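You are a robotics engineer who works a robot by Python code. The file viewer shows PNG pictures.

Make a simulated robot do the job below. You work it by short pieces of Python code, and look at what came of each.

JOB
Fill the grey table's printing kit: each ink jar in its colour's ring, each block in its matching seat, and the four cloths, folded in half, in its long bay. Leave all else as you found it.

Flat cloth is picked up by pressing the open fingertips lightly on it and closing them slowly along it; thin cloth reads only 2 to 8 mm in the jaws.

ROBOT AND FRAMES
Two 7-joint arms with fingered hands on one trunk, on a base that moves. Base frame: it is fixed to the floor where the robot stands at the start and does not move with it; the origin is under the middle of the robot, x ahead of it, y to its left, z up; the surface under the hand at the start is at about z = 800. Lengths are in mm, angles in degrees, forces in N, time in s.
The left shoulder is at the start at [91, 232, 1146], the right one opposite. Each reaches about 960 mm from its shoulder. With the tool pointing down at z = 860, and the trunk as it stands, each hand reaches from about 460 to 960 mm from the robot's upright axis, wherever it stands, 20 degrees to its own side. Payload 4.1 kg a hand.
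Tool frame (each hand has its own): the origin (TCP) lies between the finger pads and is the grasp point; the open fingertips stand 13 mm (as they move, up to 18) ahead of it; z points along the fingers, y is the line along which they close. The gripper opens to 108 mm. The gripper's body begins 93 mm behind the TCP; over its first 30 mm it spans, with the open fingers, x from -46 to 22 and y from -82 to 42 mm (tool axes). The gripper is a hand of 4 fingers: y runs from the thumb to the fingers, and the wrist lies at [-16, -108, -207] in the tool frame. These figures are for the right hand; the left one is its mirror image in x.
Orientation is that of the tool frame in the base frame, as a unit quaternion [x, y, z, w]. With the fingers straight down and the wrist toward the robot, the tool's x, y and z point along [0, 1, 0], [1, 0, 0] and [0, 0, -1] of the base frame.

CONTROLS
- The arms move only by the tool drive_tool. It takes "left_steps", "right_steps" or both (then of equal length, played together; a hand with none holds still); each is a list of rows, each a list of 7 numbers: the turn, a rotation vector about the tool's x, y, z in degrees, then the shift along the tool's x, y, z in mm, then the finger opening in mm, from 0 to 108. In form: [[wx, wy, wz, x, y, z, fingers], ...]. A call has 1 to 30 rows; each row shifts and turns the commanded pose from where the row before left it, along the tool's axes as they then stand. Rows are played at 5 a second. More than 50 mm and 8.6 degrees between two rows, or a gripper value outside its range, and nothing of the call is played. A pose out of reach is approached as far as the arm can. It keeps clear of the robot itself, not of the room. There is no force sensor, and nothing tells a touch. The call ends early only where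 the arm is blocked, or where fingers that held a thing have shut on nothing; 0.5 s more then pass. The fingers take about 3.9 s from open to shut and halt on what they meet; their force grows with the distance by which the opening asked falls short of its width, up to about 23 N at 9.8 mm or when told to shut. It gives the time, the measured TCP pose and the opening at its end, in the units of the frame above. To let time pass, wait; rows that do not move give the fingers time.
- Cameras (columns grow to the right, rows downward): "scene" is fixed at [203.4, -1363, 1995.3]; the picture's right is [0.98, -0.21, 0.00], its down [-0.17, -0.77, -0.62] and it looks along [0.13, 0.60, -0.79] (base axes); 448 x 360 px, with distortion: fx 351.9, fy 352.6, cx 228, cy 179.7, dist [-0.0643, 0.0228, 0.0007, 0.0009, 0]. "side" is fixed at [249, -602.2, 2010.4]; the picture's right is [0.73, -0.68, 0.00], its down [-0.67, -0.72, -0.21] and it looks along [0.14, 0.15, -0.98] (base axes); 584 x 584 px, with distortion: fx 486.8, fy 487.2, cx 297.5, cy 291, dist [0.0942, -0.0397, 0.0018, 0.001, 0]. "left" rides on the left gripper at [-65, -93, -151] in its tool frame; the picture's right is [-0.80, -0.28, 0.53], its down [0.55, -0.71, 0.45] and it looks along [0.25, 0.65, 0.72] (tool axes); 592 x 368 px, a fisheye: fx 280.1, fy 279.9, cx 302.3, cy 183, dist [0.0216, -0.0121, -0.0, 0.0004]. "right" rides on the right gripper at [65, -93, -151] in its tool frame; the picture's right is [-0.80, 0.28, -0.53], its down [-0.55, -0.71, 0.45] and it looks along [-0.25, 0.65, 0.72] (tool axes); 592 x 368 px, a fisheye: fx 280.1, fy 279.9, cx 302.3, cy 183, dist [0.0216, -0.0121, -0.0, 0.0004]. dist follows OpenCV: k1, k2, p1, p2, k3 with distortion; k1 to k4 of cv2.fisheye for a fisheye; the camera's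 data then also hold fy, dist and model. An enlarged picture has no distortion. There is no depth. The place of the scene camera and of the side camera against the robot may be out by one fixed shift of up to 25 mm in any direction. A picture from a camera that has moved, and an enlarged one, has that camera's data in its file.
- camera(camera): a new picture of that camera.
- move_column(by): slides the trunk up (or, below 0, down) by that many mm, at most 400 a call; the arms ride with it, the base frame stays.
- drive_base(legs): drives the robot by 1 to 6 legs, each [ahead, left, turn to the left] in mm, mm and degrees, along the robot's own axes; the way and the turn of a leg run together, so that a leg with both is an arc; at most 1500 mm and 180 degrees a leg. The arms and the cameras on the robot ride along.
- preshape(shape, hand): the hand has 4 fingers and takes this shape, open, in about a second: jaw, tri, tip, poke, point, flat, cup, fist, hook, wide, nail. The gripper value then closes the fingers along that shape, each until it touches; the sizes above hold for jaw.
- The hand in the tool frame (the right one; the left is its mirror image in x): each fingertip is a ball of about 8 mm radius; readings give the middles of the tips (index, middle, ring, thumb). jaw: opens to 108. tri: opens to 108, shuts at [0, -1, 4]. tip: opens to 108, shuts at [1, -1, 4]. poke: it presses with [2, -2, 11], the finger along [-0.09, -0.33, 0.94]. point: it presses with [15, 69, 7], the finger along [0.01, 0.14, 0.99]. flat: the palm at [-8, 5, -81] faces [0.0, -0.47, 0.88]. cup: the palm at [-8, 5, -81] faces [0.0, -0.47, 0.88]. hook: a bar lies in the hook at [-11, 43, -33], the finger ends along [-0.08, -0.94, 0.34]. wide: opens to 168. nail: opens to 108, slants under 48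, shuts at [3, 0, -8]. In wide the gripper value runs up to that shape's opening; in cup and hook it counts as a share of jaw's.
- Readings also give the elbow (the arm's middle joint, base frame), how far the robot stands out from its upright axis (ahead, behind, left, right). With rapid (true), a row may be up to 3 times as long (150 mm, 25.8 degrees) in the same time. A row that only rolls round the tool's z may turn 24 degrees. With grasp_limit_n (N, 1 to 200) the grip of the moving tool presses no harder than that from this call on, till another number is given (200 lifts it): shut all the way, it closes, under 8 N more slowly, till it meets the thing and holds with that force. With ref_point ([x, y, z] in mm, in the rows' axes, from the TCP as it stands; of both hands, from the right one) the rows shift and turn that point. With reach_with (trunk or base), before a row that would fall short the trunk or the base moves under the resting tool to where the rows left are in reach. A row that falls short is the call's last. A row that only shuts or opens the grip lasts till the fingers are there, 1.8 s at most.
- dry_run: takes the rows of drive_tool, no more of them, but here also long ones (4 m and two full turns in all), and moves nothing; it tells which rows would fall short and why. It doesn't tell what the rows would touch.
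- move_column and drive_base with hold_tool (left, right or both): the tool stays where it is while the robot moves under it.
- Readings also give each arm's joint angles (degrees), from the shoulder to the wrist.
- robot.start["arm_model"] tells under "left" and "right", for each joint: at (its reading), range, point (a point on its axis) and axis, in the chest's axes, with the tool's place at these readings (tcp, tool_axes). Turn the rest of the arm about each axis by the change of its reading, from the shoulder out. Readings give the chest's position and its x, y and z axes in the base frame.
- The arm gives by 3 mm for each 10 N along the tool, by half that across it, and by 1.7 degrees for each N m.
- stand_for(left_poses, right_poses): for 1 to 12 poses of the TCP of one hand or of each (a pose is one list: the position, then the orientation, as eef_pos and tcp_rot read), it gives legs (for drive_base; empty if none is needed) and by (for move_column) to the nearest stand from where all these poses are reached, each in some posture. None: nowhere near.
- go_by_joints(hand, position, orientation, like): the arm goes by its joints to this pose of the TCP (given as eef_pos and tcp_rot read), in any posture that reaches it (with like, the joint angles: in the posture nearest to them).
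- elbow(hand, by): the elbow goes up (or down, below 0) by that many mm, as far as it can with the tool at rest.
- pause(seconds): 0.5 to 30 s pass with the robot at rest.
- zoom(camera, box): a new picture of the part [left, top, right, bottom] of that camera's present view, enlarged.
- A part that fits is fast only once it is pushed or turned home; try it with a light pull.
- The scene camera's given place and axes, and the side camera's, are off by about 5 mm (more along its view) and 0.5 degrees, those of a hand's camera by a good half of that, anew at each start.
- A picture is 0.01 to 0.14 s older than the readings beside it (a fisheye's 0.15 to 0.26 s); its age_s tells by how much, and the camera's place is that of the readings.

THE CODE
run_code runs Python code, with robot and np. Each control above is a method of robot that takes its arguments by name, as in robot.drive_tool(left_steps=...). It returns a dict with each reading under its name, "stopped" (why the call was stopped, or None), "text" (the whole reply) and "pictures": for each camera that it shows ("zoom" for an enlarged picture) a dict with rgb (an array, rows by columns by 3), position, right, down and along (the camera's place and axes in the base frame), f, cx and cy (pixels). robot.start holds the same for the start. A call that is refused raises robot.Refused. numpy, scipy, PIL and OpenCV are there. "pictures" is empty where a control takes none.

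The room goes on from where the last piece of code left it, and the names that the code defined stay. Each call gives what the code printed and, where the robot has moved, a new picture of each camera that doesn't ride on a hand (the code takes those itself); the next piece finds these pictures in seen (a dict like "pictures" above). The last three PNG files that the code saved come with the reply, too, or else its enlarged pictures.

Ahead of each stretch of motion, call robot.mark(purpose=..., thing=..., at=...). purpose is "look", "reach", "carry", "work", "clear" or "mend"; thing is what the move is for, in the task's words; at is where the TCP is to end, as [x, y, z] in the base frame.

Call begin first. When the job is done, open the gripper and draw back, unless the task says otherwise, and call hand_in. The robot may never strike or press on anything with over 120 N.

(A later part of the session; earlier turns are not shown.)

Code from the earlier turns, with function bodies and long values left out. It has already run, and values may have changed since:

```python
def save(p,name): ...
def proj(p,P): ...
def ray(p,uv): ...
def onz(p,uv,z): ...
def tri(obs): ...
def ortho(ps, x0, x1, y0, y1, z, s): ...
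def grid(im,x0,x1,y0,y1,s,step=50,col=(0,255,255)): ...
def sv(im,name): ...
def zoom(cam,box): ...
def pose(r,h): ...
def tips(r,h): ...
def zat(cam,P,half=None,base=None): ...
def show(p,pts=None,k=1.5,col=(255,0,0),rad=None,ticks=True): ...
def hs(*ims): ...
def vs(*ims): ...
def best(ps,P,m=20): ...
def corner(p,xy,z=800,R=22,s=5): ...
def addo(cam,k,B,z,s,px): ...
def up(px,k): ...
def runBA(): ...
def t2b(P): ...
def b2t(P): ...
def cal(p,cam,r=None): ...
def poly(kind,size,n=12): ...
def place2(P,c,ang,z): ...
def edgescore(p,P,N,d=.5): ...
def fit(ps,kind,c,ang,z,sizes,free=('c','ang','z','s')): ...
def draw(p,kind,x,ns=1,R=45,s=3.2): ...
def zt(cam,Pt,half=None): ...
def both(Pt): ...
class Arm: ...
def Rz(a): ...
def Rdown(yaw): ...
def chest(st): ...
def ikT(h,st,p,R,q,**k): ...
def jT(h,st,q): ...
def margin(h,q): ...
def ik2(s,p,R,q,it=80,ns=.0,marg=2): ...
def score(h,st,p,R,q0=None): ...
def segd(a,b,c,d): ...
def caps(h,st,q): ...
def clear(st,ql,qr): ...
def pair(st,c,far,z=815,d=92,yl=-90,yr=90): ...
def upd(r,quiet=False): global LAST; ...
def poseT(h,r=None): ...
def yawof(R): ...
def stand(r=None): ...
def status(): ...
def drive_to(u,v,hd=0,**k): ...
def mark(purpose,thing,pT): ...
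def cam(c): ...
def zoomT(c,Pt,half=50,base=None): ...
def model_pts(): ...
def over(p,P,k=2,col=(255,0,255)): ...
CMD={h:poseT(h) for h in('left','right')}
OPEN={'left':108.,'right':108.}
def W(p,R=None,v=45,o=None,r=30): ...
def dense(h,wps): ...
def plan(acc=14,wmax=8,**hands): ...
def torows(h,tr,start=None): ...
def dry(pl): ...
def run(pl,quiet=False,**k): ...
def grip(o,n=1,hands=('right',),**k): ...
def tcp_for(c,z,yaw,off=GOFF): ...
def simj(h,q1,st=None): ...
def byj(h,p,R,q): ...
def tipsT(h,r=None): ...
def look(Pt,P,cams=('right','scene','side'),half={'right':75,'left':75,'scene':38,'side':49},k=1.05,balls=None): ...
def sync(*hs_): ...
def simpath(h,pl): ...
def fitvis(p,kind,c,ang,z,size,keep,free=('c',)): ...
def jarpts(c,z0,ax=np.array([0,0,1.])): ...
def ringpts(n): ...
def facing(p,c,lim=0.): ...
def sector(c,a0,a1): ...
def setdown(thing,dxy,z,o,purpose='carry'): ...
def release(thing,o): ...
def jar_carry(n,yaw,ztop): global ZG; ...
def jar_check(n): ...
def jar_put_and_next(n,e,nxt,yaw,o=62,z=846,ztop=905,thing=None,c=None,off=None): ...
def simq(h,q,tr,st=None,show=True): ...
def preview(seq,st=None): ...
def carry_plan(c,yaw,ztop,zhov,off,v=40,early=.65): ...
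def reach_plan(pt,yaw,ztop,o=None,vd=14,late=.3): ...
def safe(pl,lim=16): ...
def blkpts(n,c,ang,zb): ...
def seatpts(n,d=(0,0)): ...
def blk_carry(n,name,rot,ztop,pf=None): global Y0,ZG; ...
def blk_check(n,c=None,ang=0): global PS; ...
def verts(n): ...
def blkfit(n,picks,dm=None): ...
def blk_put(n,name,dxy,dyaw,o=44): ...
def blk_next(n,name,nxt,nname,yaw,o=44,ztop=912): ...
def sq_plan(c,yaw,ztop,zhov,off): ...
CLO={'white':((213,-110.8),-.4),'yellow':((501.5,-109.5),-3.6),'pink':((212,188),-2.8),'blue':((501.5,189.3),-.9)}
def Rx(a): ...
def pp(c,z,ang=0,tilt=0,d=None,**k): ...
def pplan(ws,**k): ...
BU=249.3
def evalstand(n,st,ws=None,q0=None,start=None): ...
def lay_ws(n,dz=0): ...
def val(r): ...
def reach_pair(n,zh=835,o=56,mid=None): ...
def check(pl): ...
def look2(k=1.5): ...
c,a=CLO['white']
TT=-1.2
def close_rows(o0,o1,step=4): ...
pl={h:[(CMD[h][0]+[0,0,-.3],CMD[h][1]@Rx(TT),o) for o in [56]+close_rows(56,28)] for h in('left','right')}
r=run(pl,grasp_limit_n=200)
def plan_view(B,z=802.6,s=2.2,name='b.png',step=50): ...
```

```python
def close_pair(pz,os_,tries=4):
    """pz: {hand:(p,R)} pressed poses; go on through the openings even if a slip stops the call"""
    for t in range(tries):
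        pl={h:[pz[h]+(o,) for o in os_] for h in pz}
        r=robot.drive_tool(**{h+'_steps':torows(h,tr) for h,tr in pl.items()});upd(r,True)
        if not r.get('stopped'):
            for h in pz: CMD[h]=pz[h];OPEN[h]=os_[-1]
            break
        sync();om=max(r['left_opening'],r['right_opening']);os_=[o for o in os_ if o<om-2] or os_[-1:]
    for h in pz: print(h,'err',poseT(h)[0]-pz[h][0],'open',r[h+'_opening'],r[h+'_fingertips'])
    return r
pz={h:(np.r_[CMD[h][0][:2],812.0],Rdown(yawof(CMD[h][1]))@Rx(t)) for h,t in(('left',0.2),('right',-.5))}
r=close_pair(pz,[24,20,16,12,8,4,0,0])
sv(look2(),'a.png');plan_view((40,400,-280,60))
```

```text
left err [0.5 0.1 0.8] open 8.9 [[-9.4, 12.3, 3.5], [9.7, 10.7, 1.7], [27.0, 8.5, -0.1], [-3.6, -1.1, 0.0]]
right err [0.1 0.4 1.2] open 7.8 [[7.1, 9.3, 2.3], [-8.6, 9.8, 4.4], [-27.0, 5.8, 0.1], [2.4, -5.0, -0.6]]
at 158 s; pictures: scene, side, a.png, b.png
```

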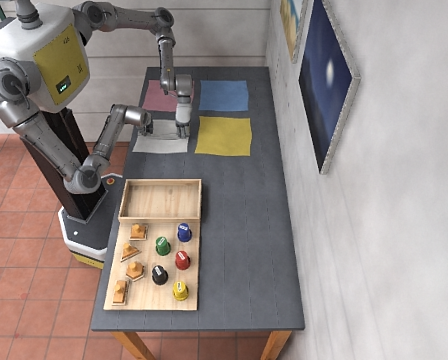

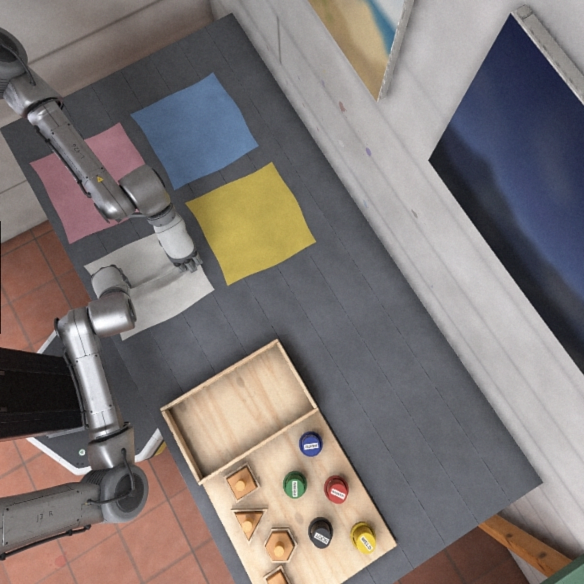

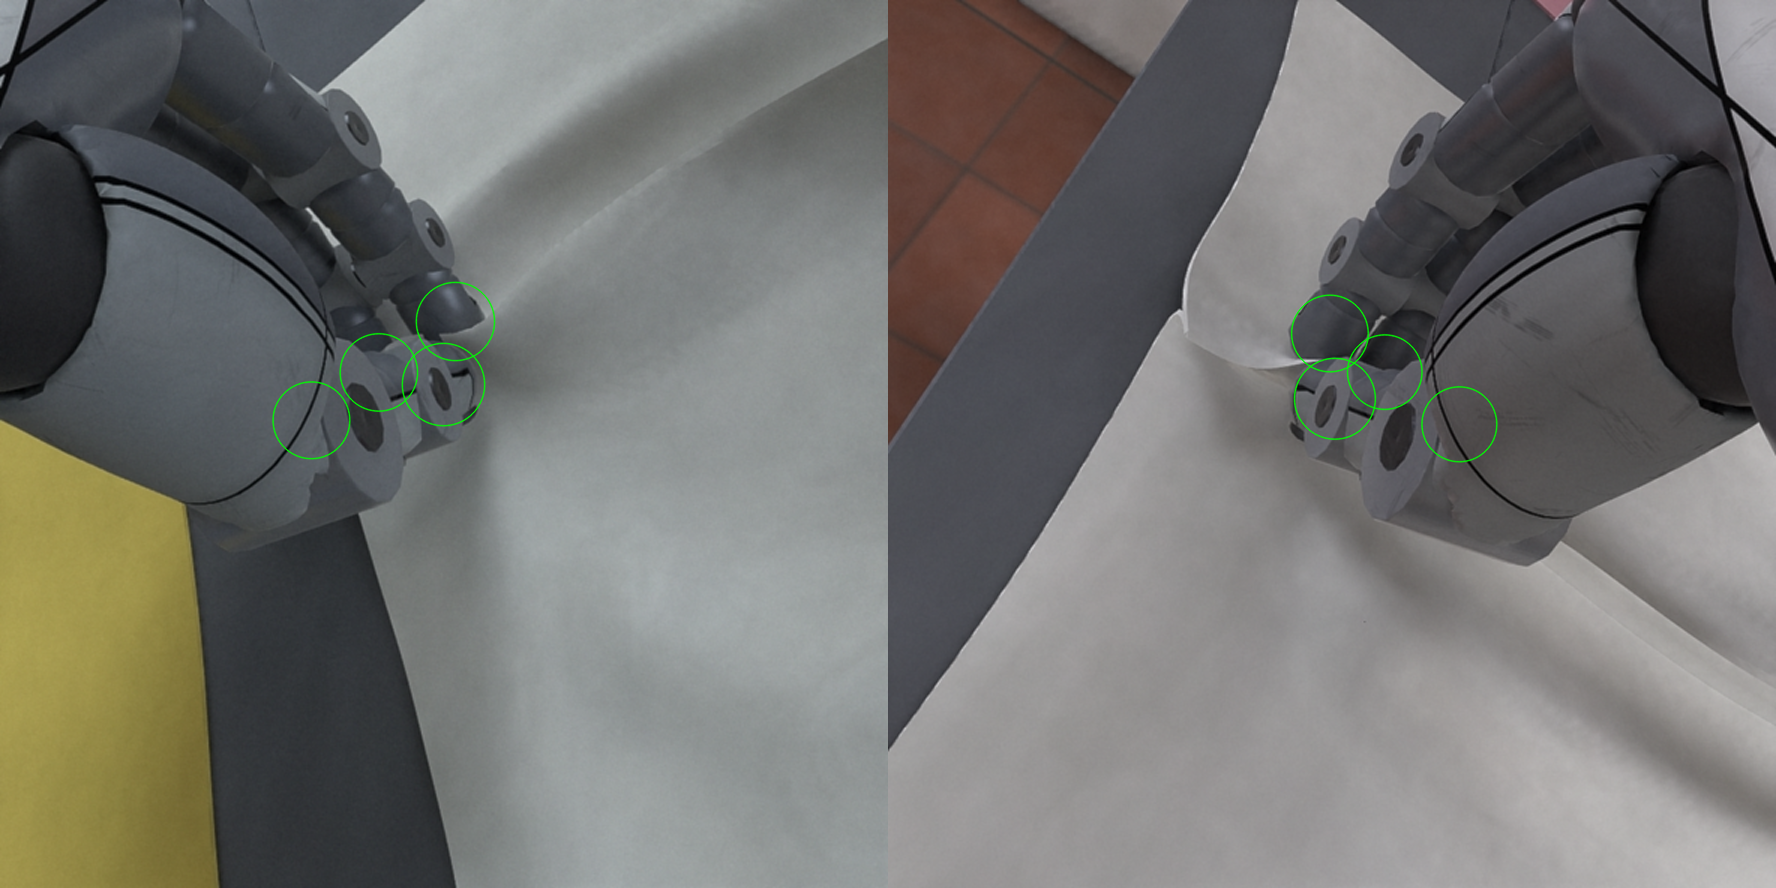

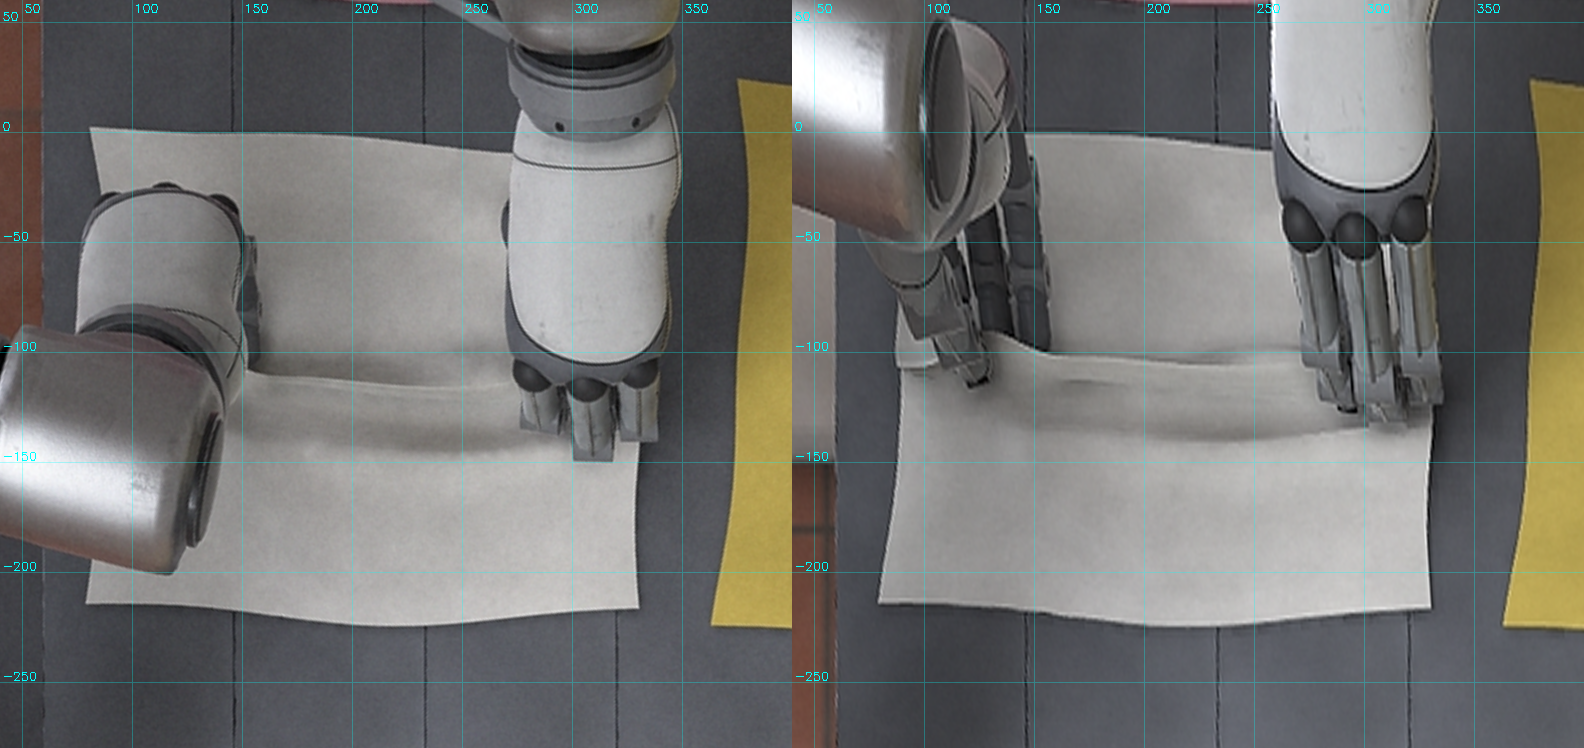

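```python
def both_to(dp,v,**k): return tuple(W(CMD[h][0]+dp,None,v=v,**k) for h in('left','right'))
c,a=CLO['white']
pl=pplan([both_to([0,0,25],10,r=0),pp((c[0]+5,c[1]-10),940,0,v=22)]);Q=check(pl)
mark('work','white cloth',pl['right'][-1][0])
r=run(pl);print(r['left_fingertips'],r['right_fingertips'])
def look3(Pt,k=1.5,half={'scene':50,'side':100}):
    im,ps=look(Pt,np.zeros((0,3)),cams=('scene','side'),half=half,k=k);return im
def handviews(k=1.6): return hs(*[over(cal(cam(h),h),np.zeros((0,3)),k) for h in('left','right')])
sv(handviews(),'a.png');sv(look3([213,-120,880]),'b.png')
```

```text
n 9 step [1. 1. 1. 2. 2. 1. 1.] min [ 27.  64. -68. 121.  56. -42. -11.] max [ 36.  73. -62. 133.  66. -34.  -4.] err 0.1
  n 9 step [1. 0. 1. 2. 2. 2. 2.] min [ 30.  12. -78. 113.  41. -80. -15.] max [ 39.  12. -70. 127.  49. -66.  -5.] err 0.1
  clear arm/torso/wall [ 81  71 267]
   every row is in reach
  left err [ 0.1 -0.  -1. ] [0.2 0.3 0.1]
  right err [ 0.8 -0.  -1.1] [ 0.  -0.1  0. ]
t 160.0 stand [-198.5 -173.   -18.7 1309.1]
  left [ 306.1 -120.8  939. ] yaw -89.9 z [-0.3  0.2] open 2.4 q [ 36.  74. -62. 134.  65. -42.  -4.] elb [ 211.  302. 1229.]
  right [ 130.8 -120.8  938.9] yaw 90.0 z [0.1 0. ] open 2.7 q [ 39.  12. -71. 127.  49. -80.  -5.] elb [  30. -526. 1019.]
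[[-8.9, 12.2, 4.8], [10.1, 10.3, 3.8], [27.3, 5.0, 0.1], [-1.6, -0.8, 1.1]] [[8.6, 8.0, 4.5], [-8.6, 9.8, 4.4], [-26.7, 3.6, 0.7], [2.1, -4.4, 1.6]]
at 161 s; pictures: scene, side, a.png, b.png
```

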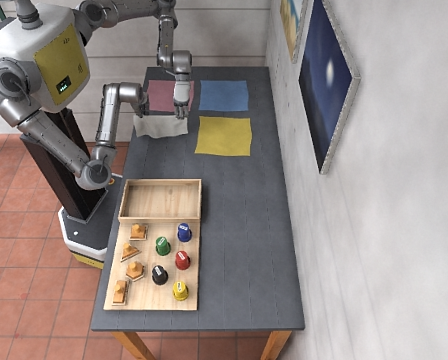

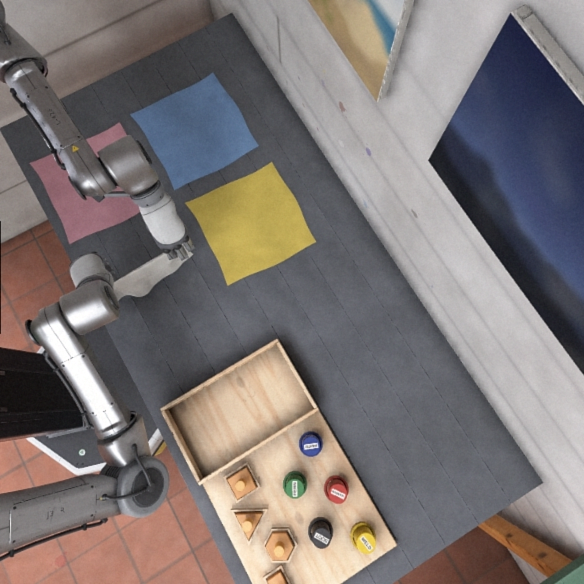

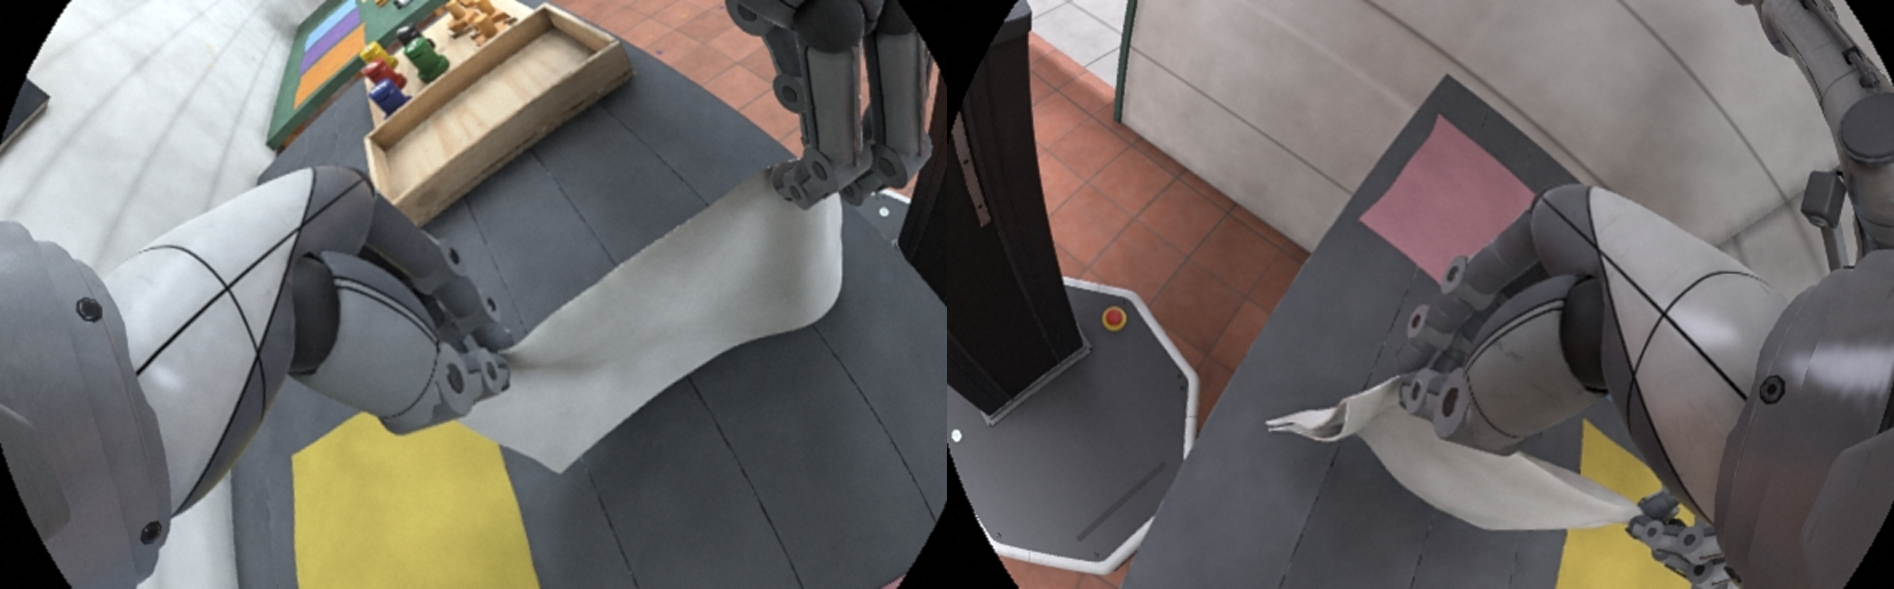

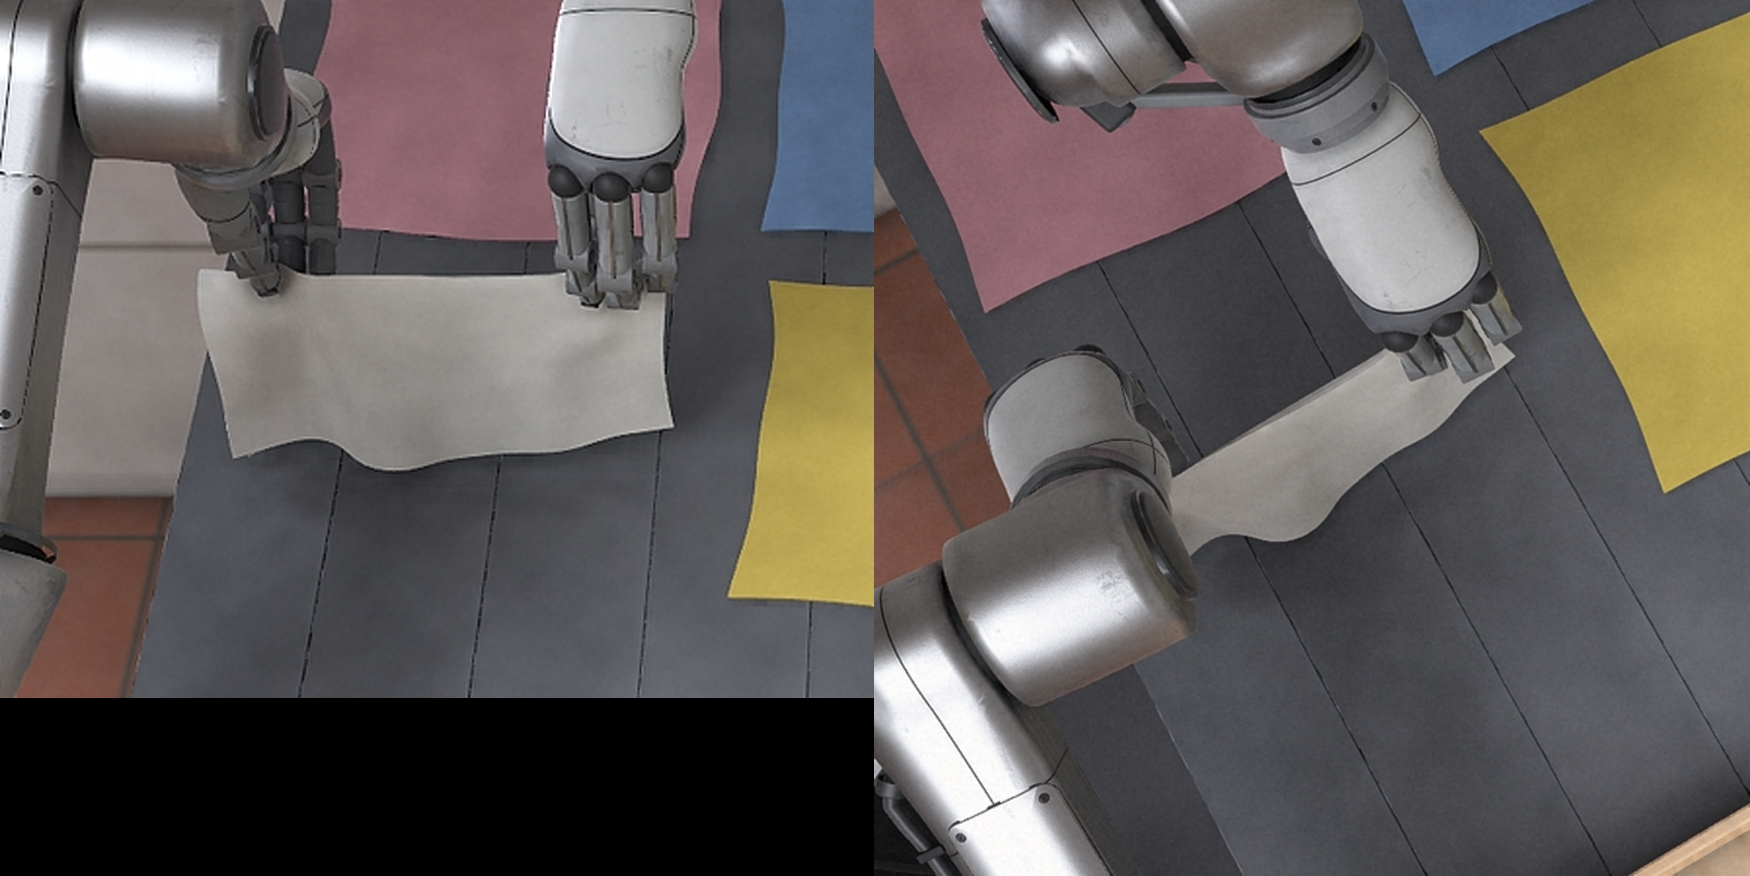

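```python
def ppo(c,z,tilt=0,vo=(5,-2),**k):
    l,r_=pp(c,z,0,tilt,**k);l['p'][1]+=vo[0];r_['p'][1]+=vo[1];return l,r_
def lay_ws(vend=-540,zend=846,vo=(5,-2)):
    return [ppo((BU+6,-320),941,0,vo,v=35,r=50),ppo((BU,-455),915,4,vo,v=20,r=40),ppo((BU,vend),zend,8,vo,v=14)]
sync();pl=pplan(lay_ws());Q=check(pl)
assert all(min(margin(h,q).min() for q in Q[h])>2.5 for h in Q)
mark('carry','white cloth',pl['right'][-1][0])
r=run(pl);print(r['left_fingertips'],r['right_fingertips'])
sv(handviews(),'a.png');sv(look3([250,-500,830]),'b.png')
```

```text
n 23 step [2. 5. 1. 4. 2. 3. 2.] min [ 36.   6. -74.  66.  58. -57.  -4.] max [ 62.  74. -62. 134.  66. -42.   9.] err 0.3
  n 23 step [1. 5. 3. 2. 4. 1. 4.] min [ 25.  12. -71. 107.  49. -80. -74.] max [ 39.  57. -42. 133. 101. -68.  -5.] err 0.3
  clear arm/torso/wall [ 81  70 265]
   every row is in reach
  left err [-1.  -2.6  1.8] [-0.1 -0.4 -0.3]
  right err [-0.7 -1.3 -1.1] [0.  0.3 0.2]
t 168.0 stand [-198.5 -173.   -18.7 1309. ]
  left [ 336.3 -537.6  847.8] yaw -90.2 z [0.5 7.9] open 1.9 q [ 62.   7. -73.  69.  59. -53.   1.] elb [ 262. -128. 1129.]
  right [ 160.6 -543.3  844.9] yaw 90.2 z [-0.3  8. ] open 1.1 q [ 25.  56. -42. 108. 100. -70. -73.] elb [-151. -753. 1117.]
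[[-10.0, 10.9, 4.6], [10.2, 8.6, 3.6], [27.3, 5.0, 0.1], [-1.6, -0.8, 1.1]] [[2.4, 7.6, 5.1], [-10.7, 6.2, 2.4], [-26.3, 2.5, 1.1], [2.1, -4.4, 1.6]]
at 168 s; pictures: scene, side, a.png, b.png
```

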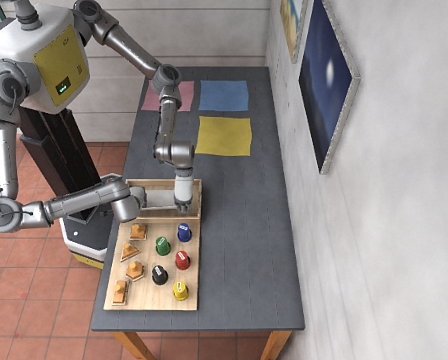

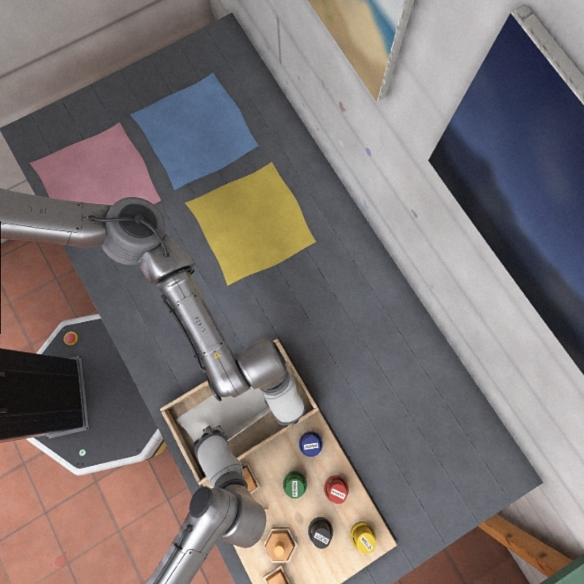

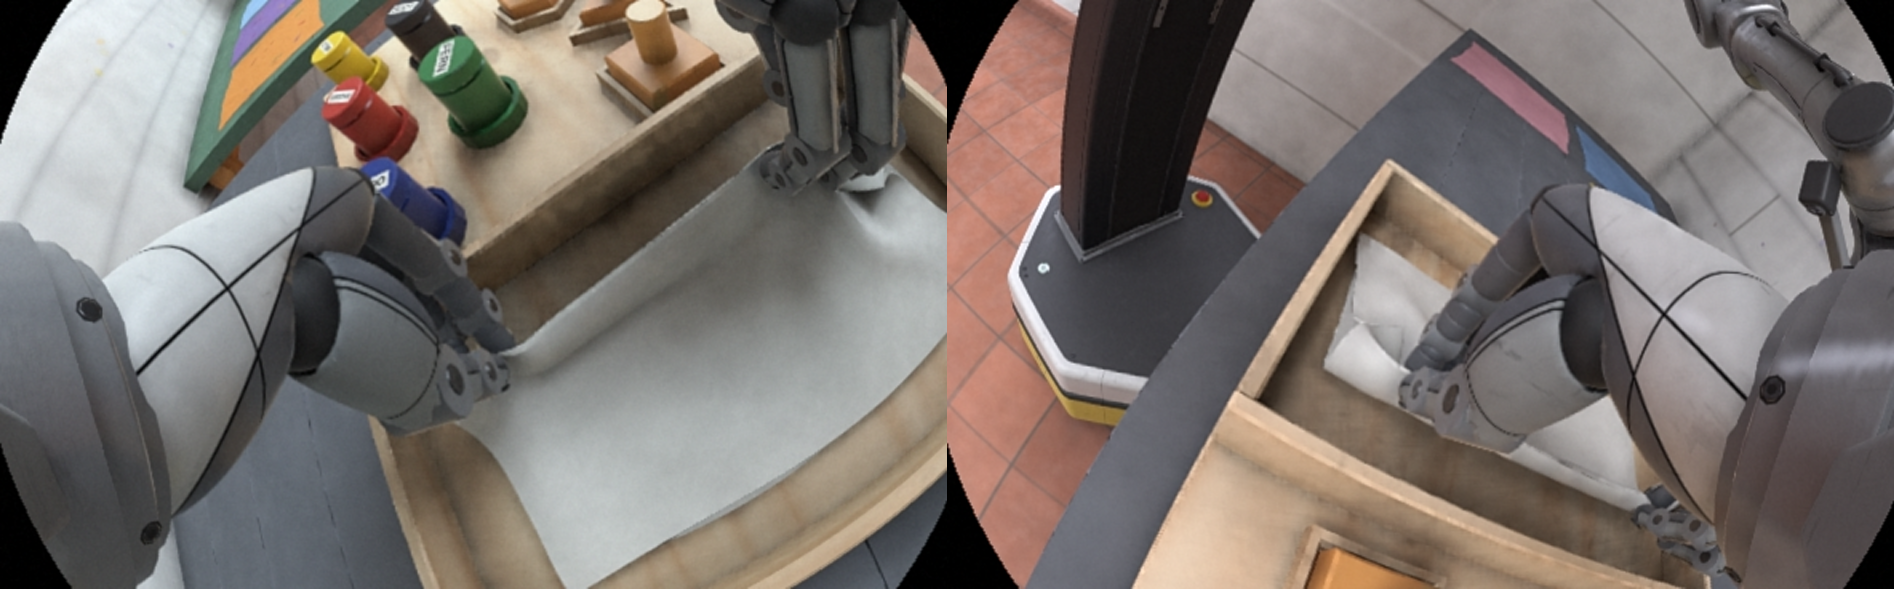

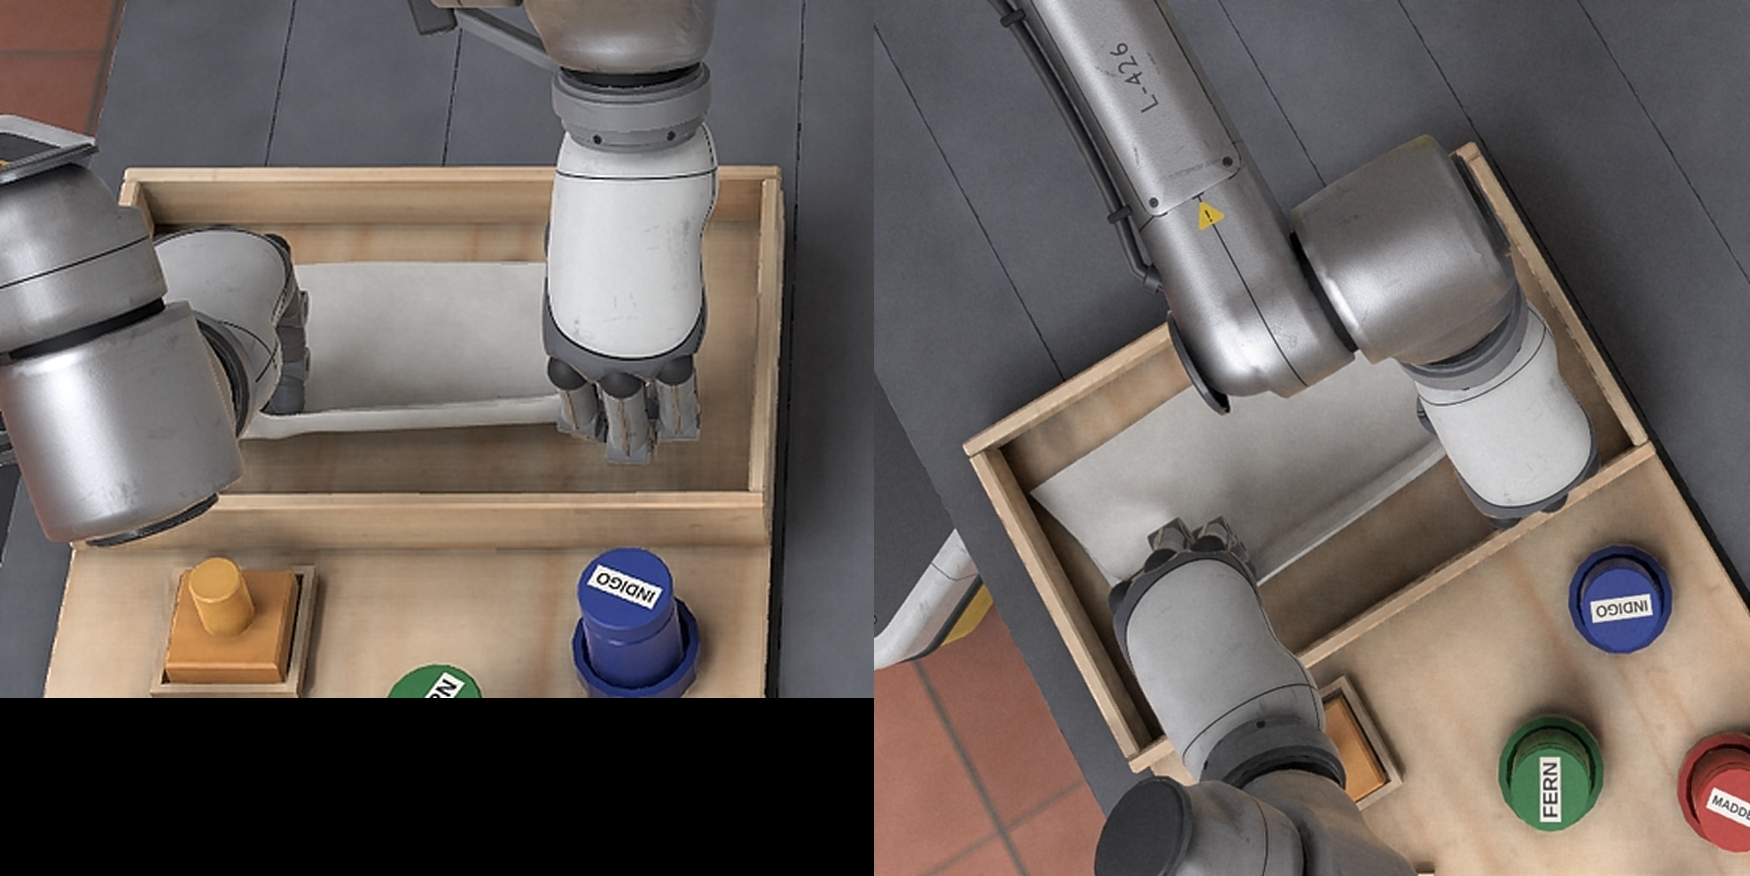

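```python
mark('clear','white cloth',CMD['right'][0]+[0,0,60])
r=grip(26,hands=('left','right'));print(r['left_fingertips'],r['right_fingertips'])
sv(handviews(),'a.png');sv(look3([250,-500,830]),'b.png')
```

```text
left err [-0.7 -1.7  1.6] [-0.1 -0.5 -0.2]
  right err [-1.  -1.3 -1.4] [0.  0.3 0.1]
t 169.7 stand [-198.5 -173.   -18.7 1309. ]
  left [ 336.6 -536.7  847.6] yaw -90.1 z [0.6 7.9] open 25.1 q [ 61.   7. -73.  69.  59. -53.   1.] elb [ 262. -127. 1129.]
  right [ 160.3 -543.3  844.6] yaw 90.1 z [-0.3  8. ] open 27.0 q [ 25.  56. -42. 108. 100. -70. -73.] elb [-151. -753. 1117.]
[[-9.6, 20.8, 4.1], [9.3, 20.4, 4.7], [27.0, 21.3, -0.2], [0.7, -20.2, 3.2]] [[9.3, 20.9, 3.4], [-8.9, 21.4, 4.4], [-26.9, 20.6, 0.1], [-1.3, -21.8, 3.3]]
at 170 s; pictures: scene, side, a.png, b.png
```

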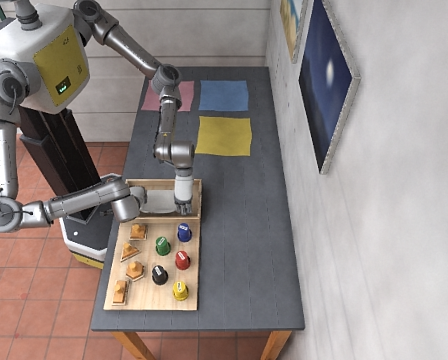

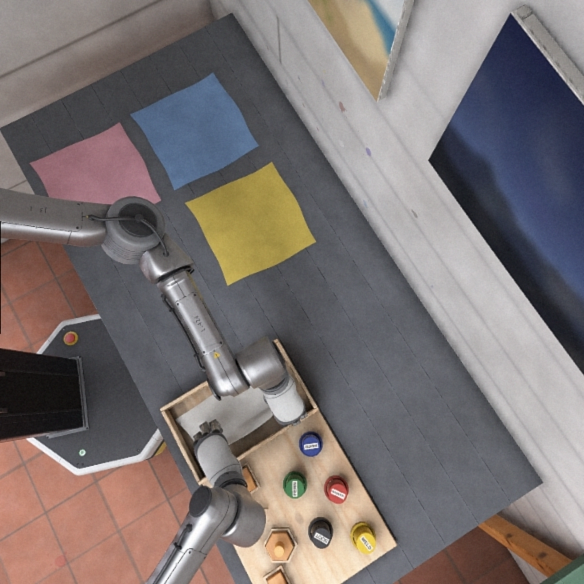

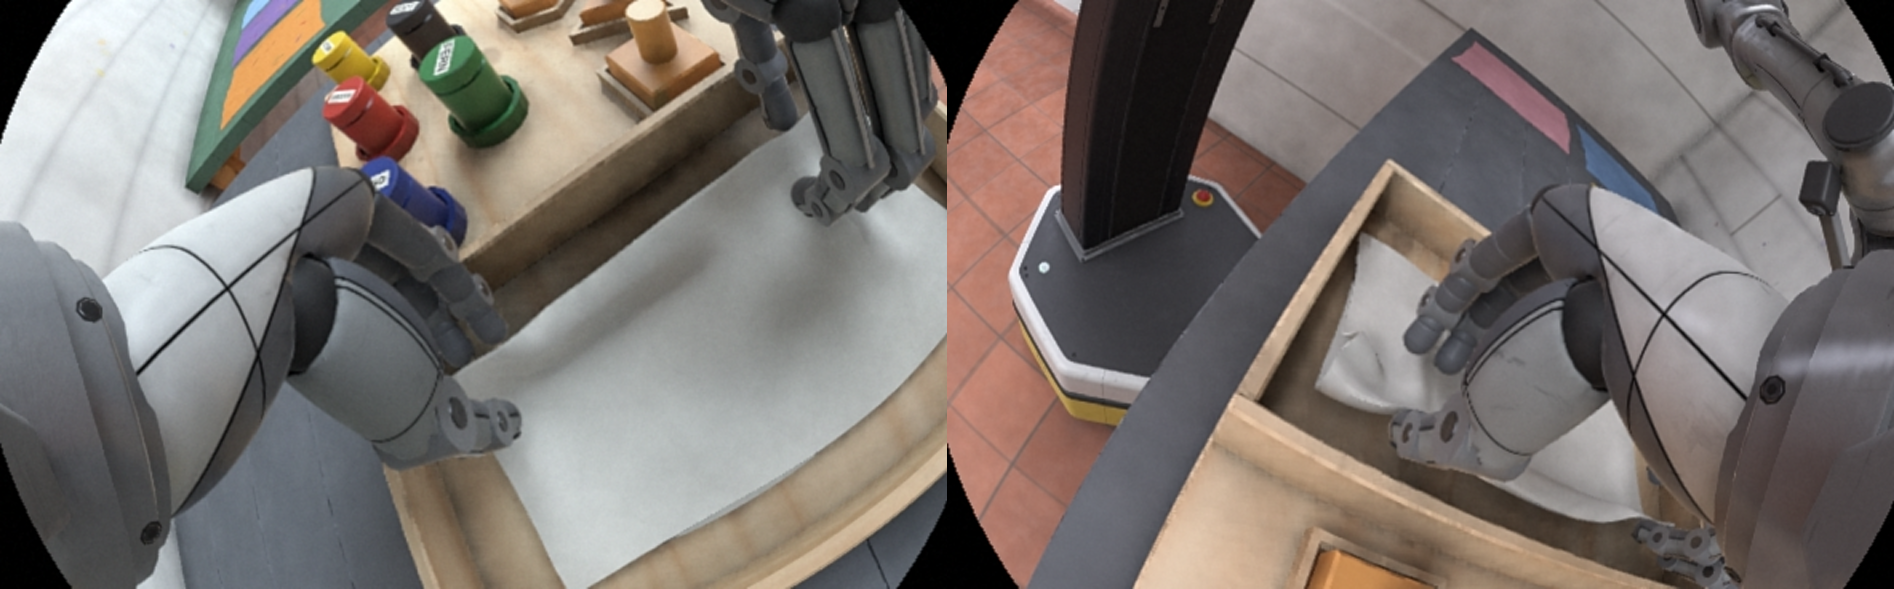

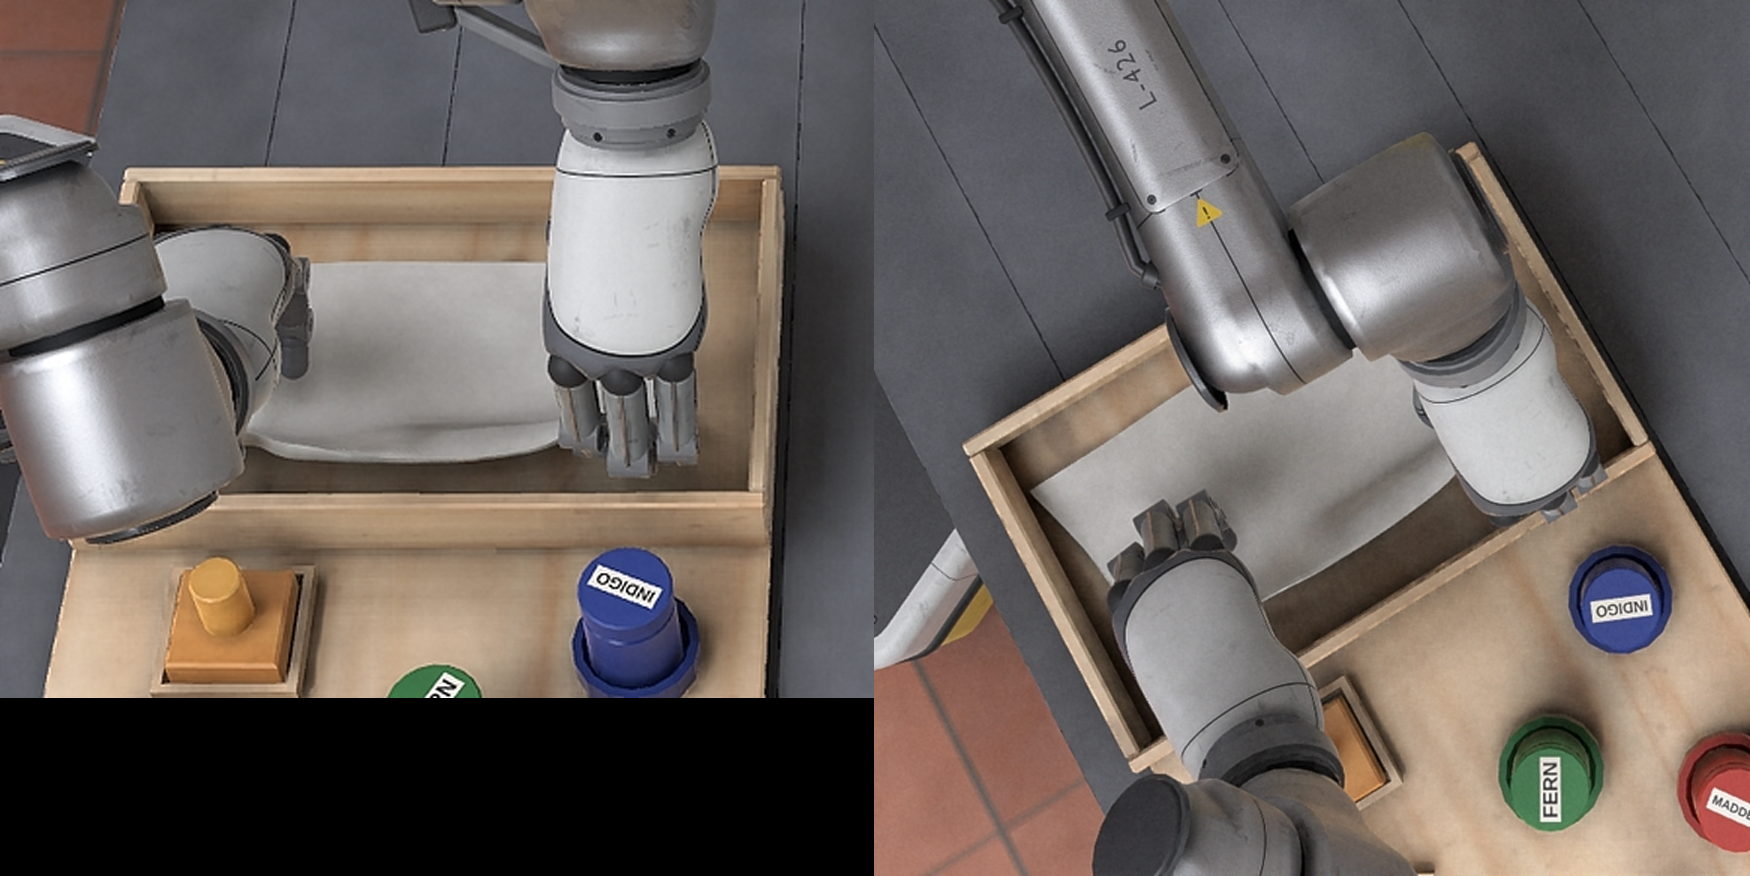

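```python
def ppt(c,z,a,tt=-.6,**k):
    l,r_=pp(c,z,a,**k);l['R']=l['R']@Rx(tt);r_['R']=r_['R']@Rx(tt);return l,r_
sync();c,a=CLO['yellow']
pl=pplan([both_to([0,0,55],18,r=(15,40)),ppt(c,875,a,o=56,r=(40,20)),ppt(c,826,a,v=16)]);Q=check(pl)
assert all(min(margin(h,q).min() for q in Q[h])>2.5 for h in Q)
mark('reach','yellow cloth',ppt(c,812,a)[1]['p'])
r=run(pl)
plan_view((80,420,-620,-390),z=816,s=2.8)
sv(look3([250,-500,820],half={'scene':48,'side':85}),'a.png')
```

```text
n 20 step [2. 5. 2. 6. 5. 3. 8.] min [ 53.   6. -73.  46.  59. -63. -75.] max [ 64.  45. -51.  85. 104. -53.   3.] err 0.3
  n 20 step [3. 6. 3. 9. 4. 1. 5.] min [ 25.  -9. -61.  49.  74. -71. -73.] max [ 60.  59. -40. 114. 103. -58. -38.] err 0.3
  clear arm/torso/wall [ 84 157  91]
   every row is in reach
  left err [ 0.   0.8 -1.1] [0.1 0.3 0. ]
  right err [ 1.6 -0.4  1.9] [ 0.1 -0.1 -0.1]
t 174.8 stand [-198.5 -173.   -18.7 1309.4]
  left [ 589.3 -114.3  824.9] yaw -93.6 z [-0.3 -0.5] open 52.1 q [ 52.  40. -51.  50. 104. -62. -73.] elb [ 303.   98. 1156.]
  right [ 415.3 -104.4  827.9] yaw 86.3 z [0.2 0.7] open 53.5 q [ 66.  -5. -74.  52.  90. -50. -48.] elb [ 152. -406. 1144.]
at 175 s; pictures: scene, side, b.png, a.png
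```

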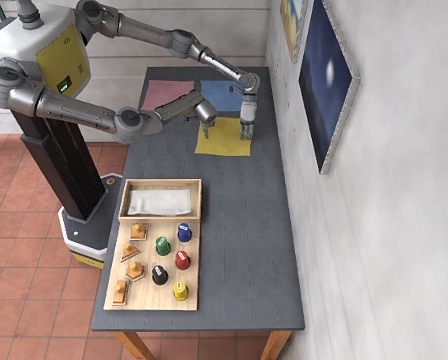

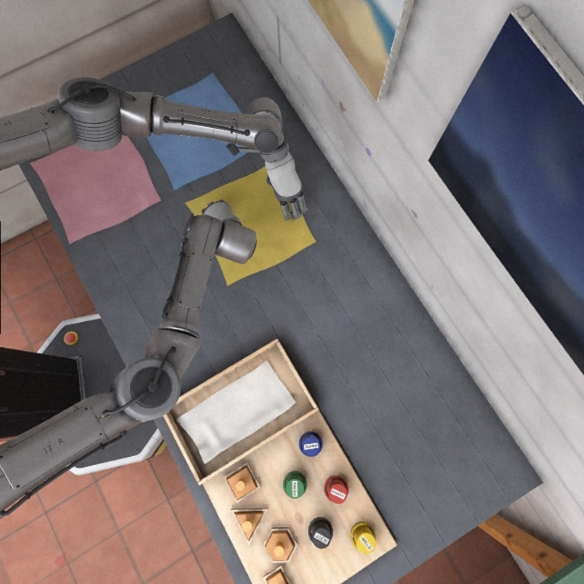

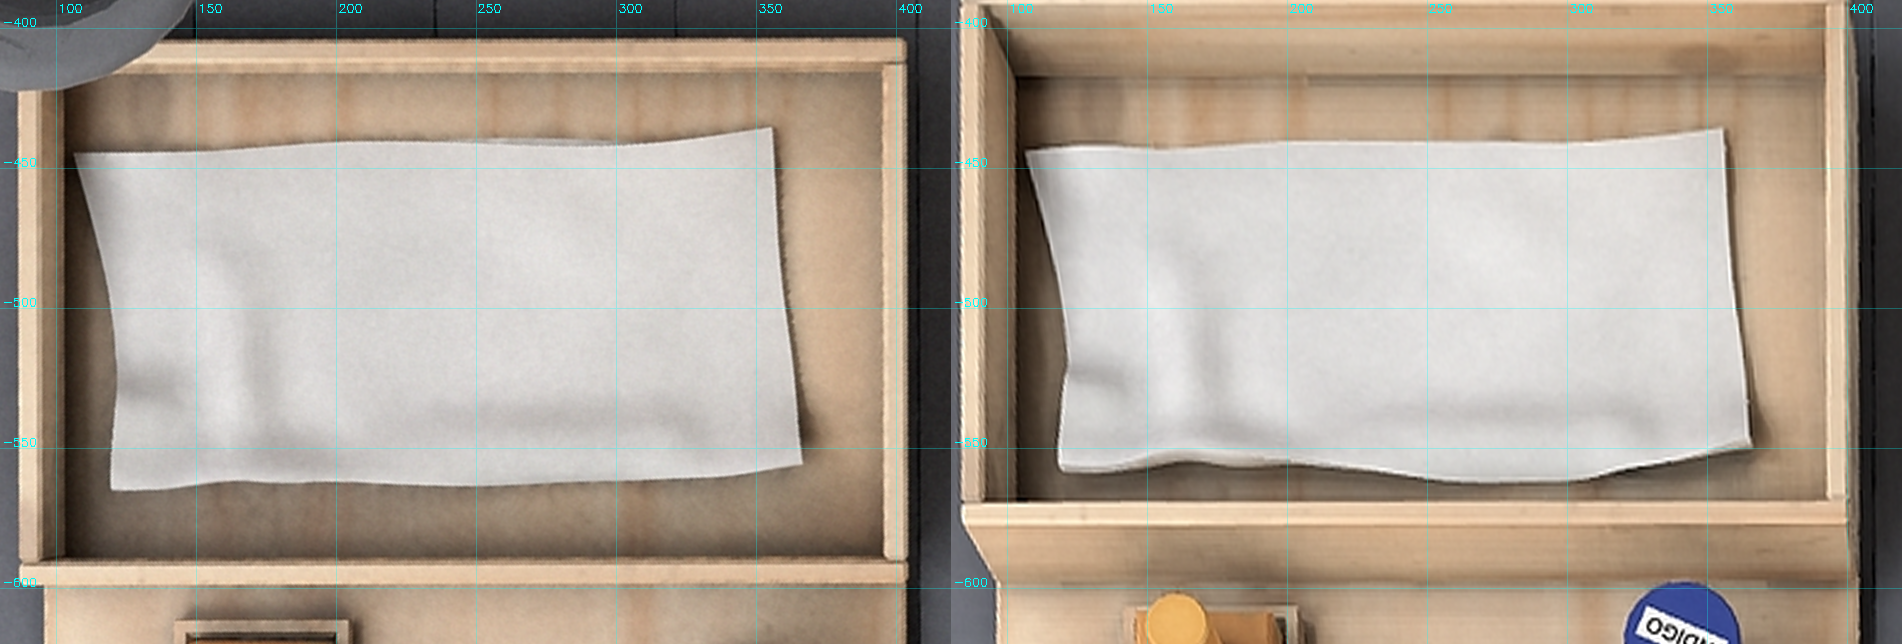

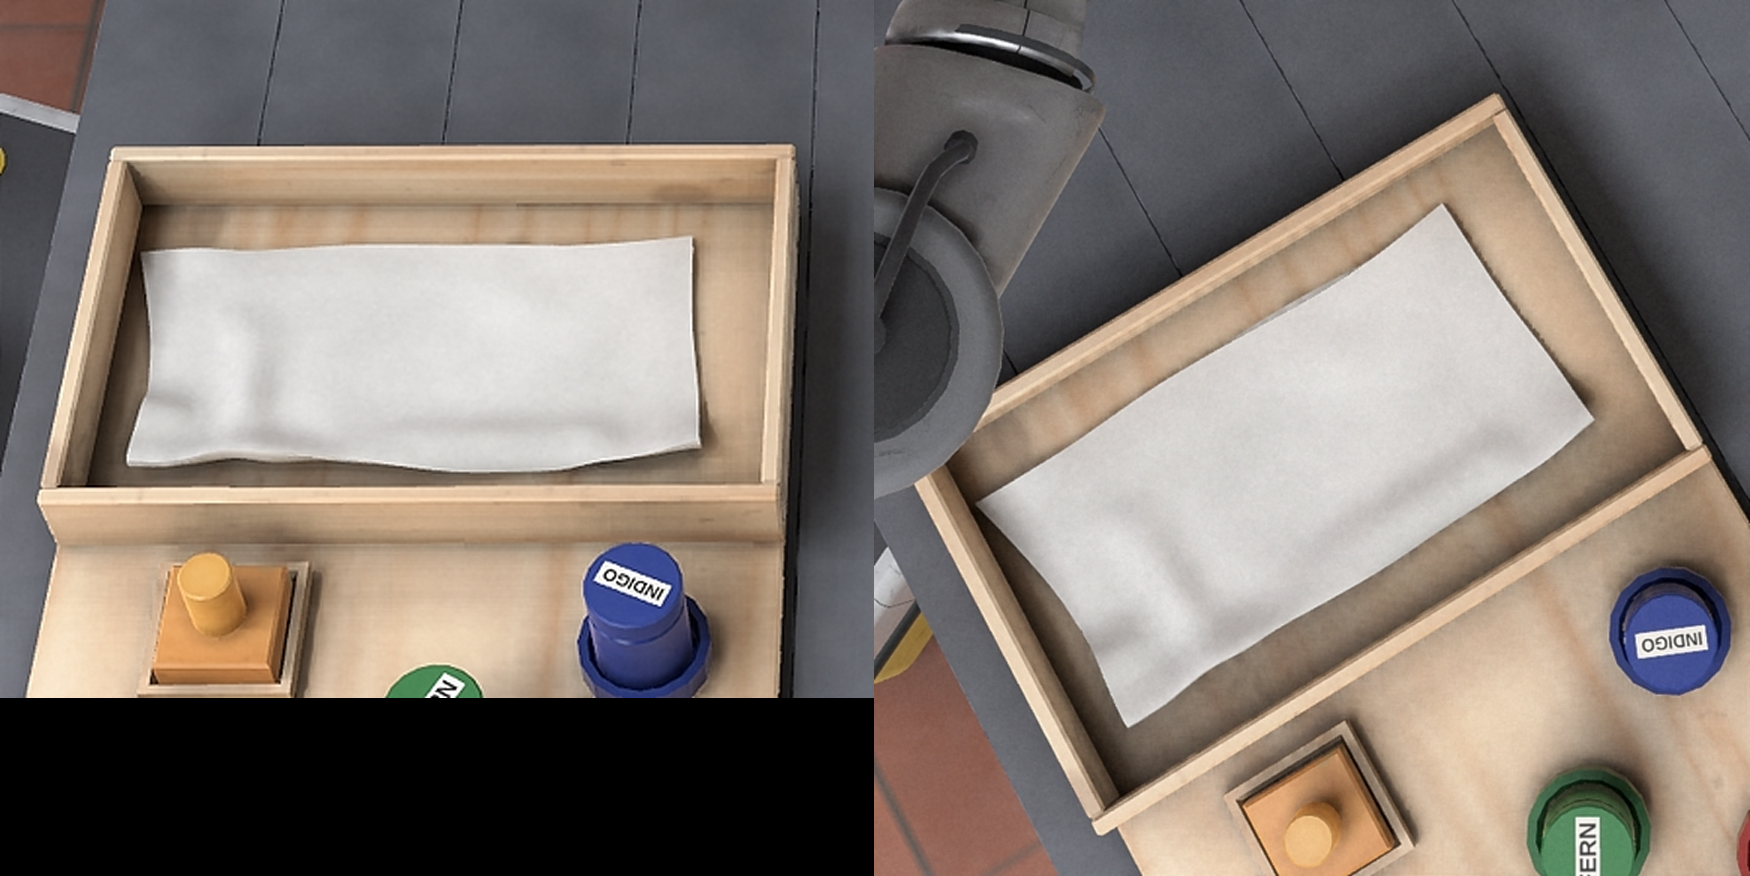

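```python
def press_half(n,z=811.6):
    global PZ
    sync();c,a=CLO[n];g=ppt(c,z,a,v=6)
    mark('reach',n+' cloth',g[1]['p'])
    r=run(pplan([g]),quiet=True)
    for h in('left','right'): print(h,'err',poseT(h)[0]-CMD[h][0],'tips z',tipsT(h)[:,2],r[h+'_opening'])
    mark('work',n+' cloth',g[1]['p'])
    PZ={h:CMD[h] for h in('left','right')}
    assert all(.5<poseT(h)[0][2]-CMD[h][0][2]<3.5 for h in PZ),'pressure'
    r=close_pair(PZ,close_rows(56,28))
    sv(look2(),'a.png');plan_view((c[0]-175,c[0]+175,c[1]-165,c[1]+165))
press_half('yellow')
```

```text
left err [-0.2  0.2  2. ] tips z [810.5 810.2 814.2 809.8] 54.3
right err [0.3 0.5 2. ] tips z [810.5 810.4 813.7 810.4] 54.3
left err [-0.5  0.1  0.3] open 24.6 [[-7.9, 16.1, 3.3], [10.2, 19.4, 2.3], [26.5, 18.0, -0.7], [-2.4, -6.2, -1.3]]
right err [0.2 1.5 2.1] open 26.7 [[9.6, 22.1, 4.8], [-9.9, 21.3, 4.9], [-27.0, 22.1, 0.0], [-1.1, -19.8, 3.1]]
at 180 s; pictures: scene, side, a.png, b.png
```

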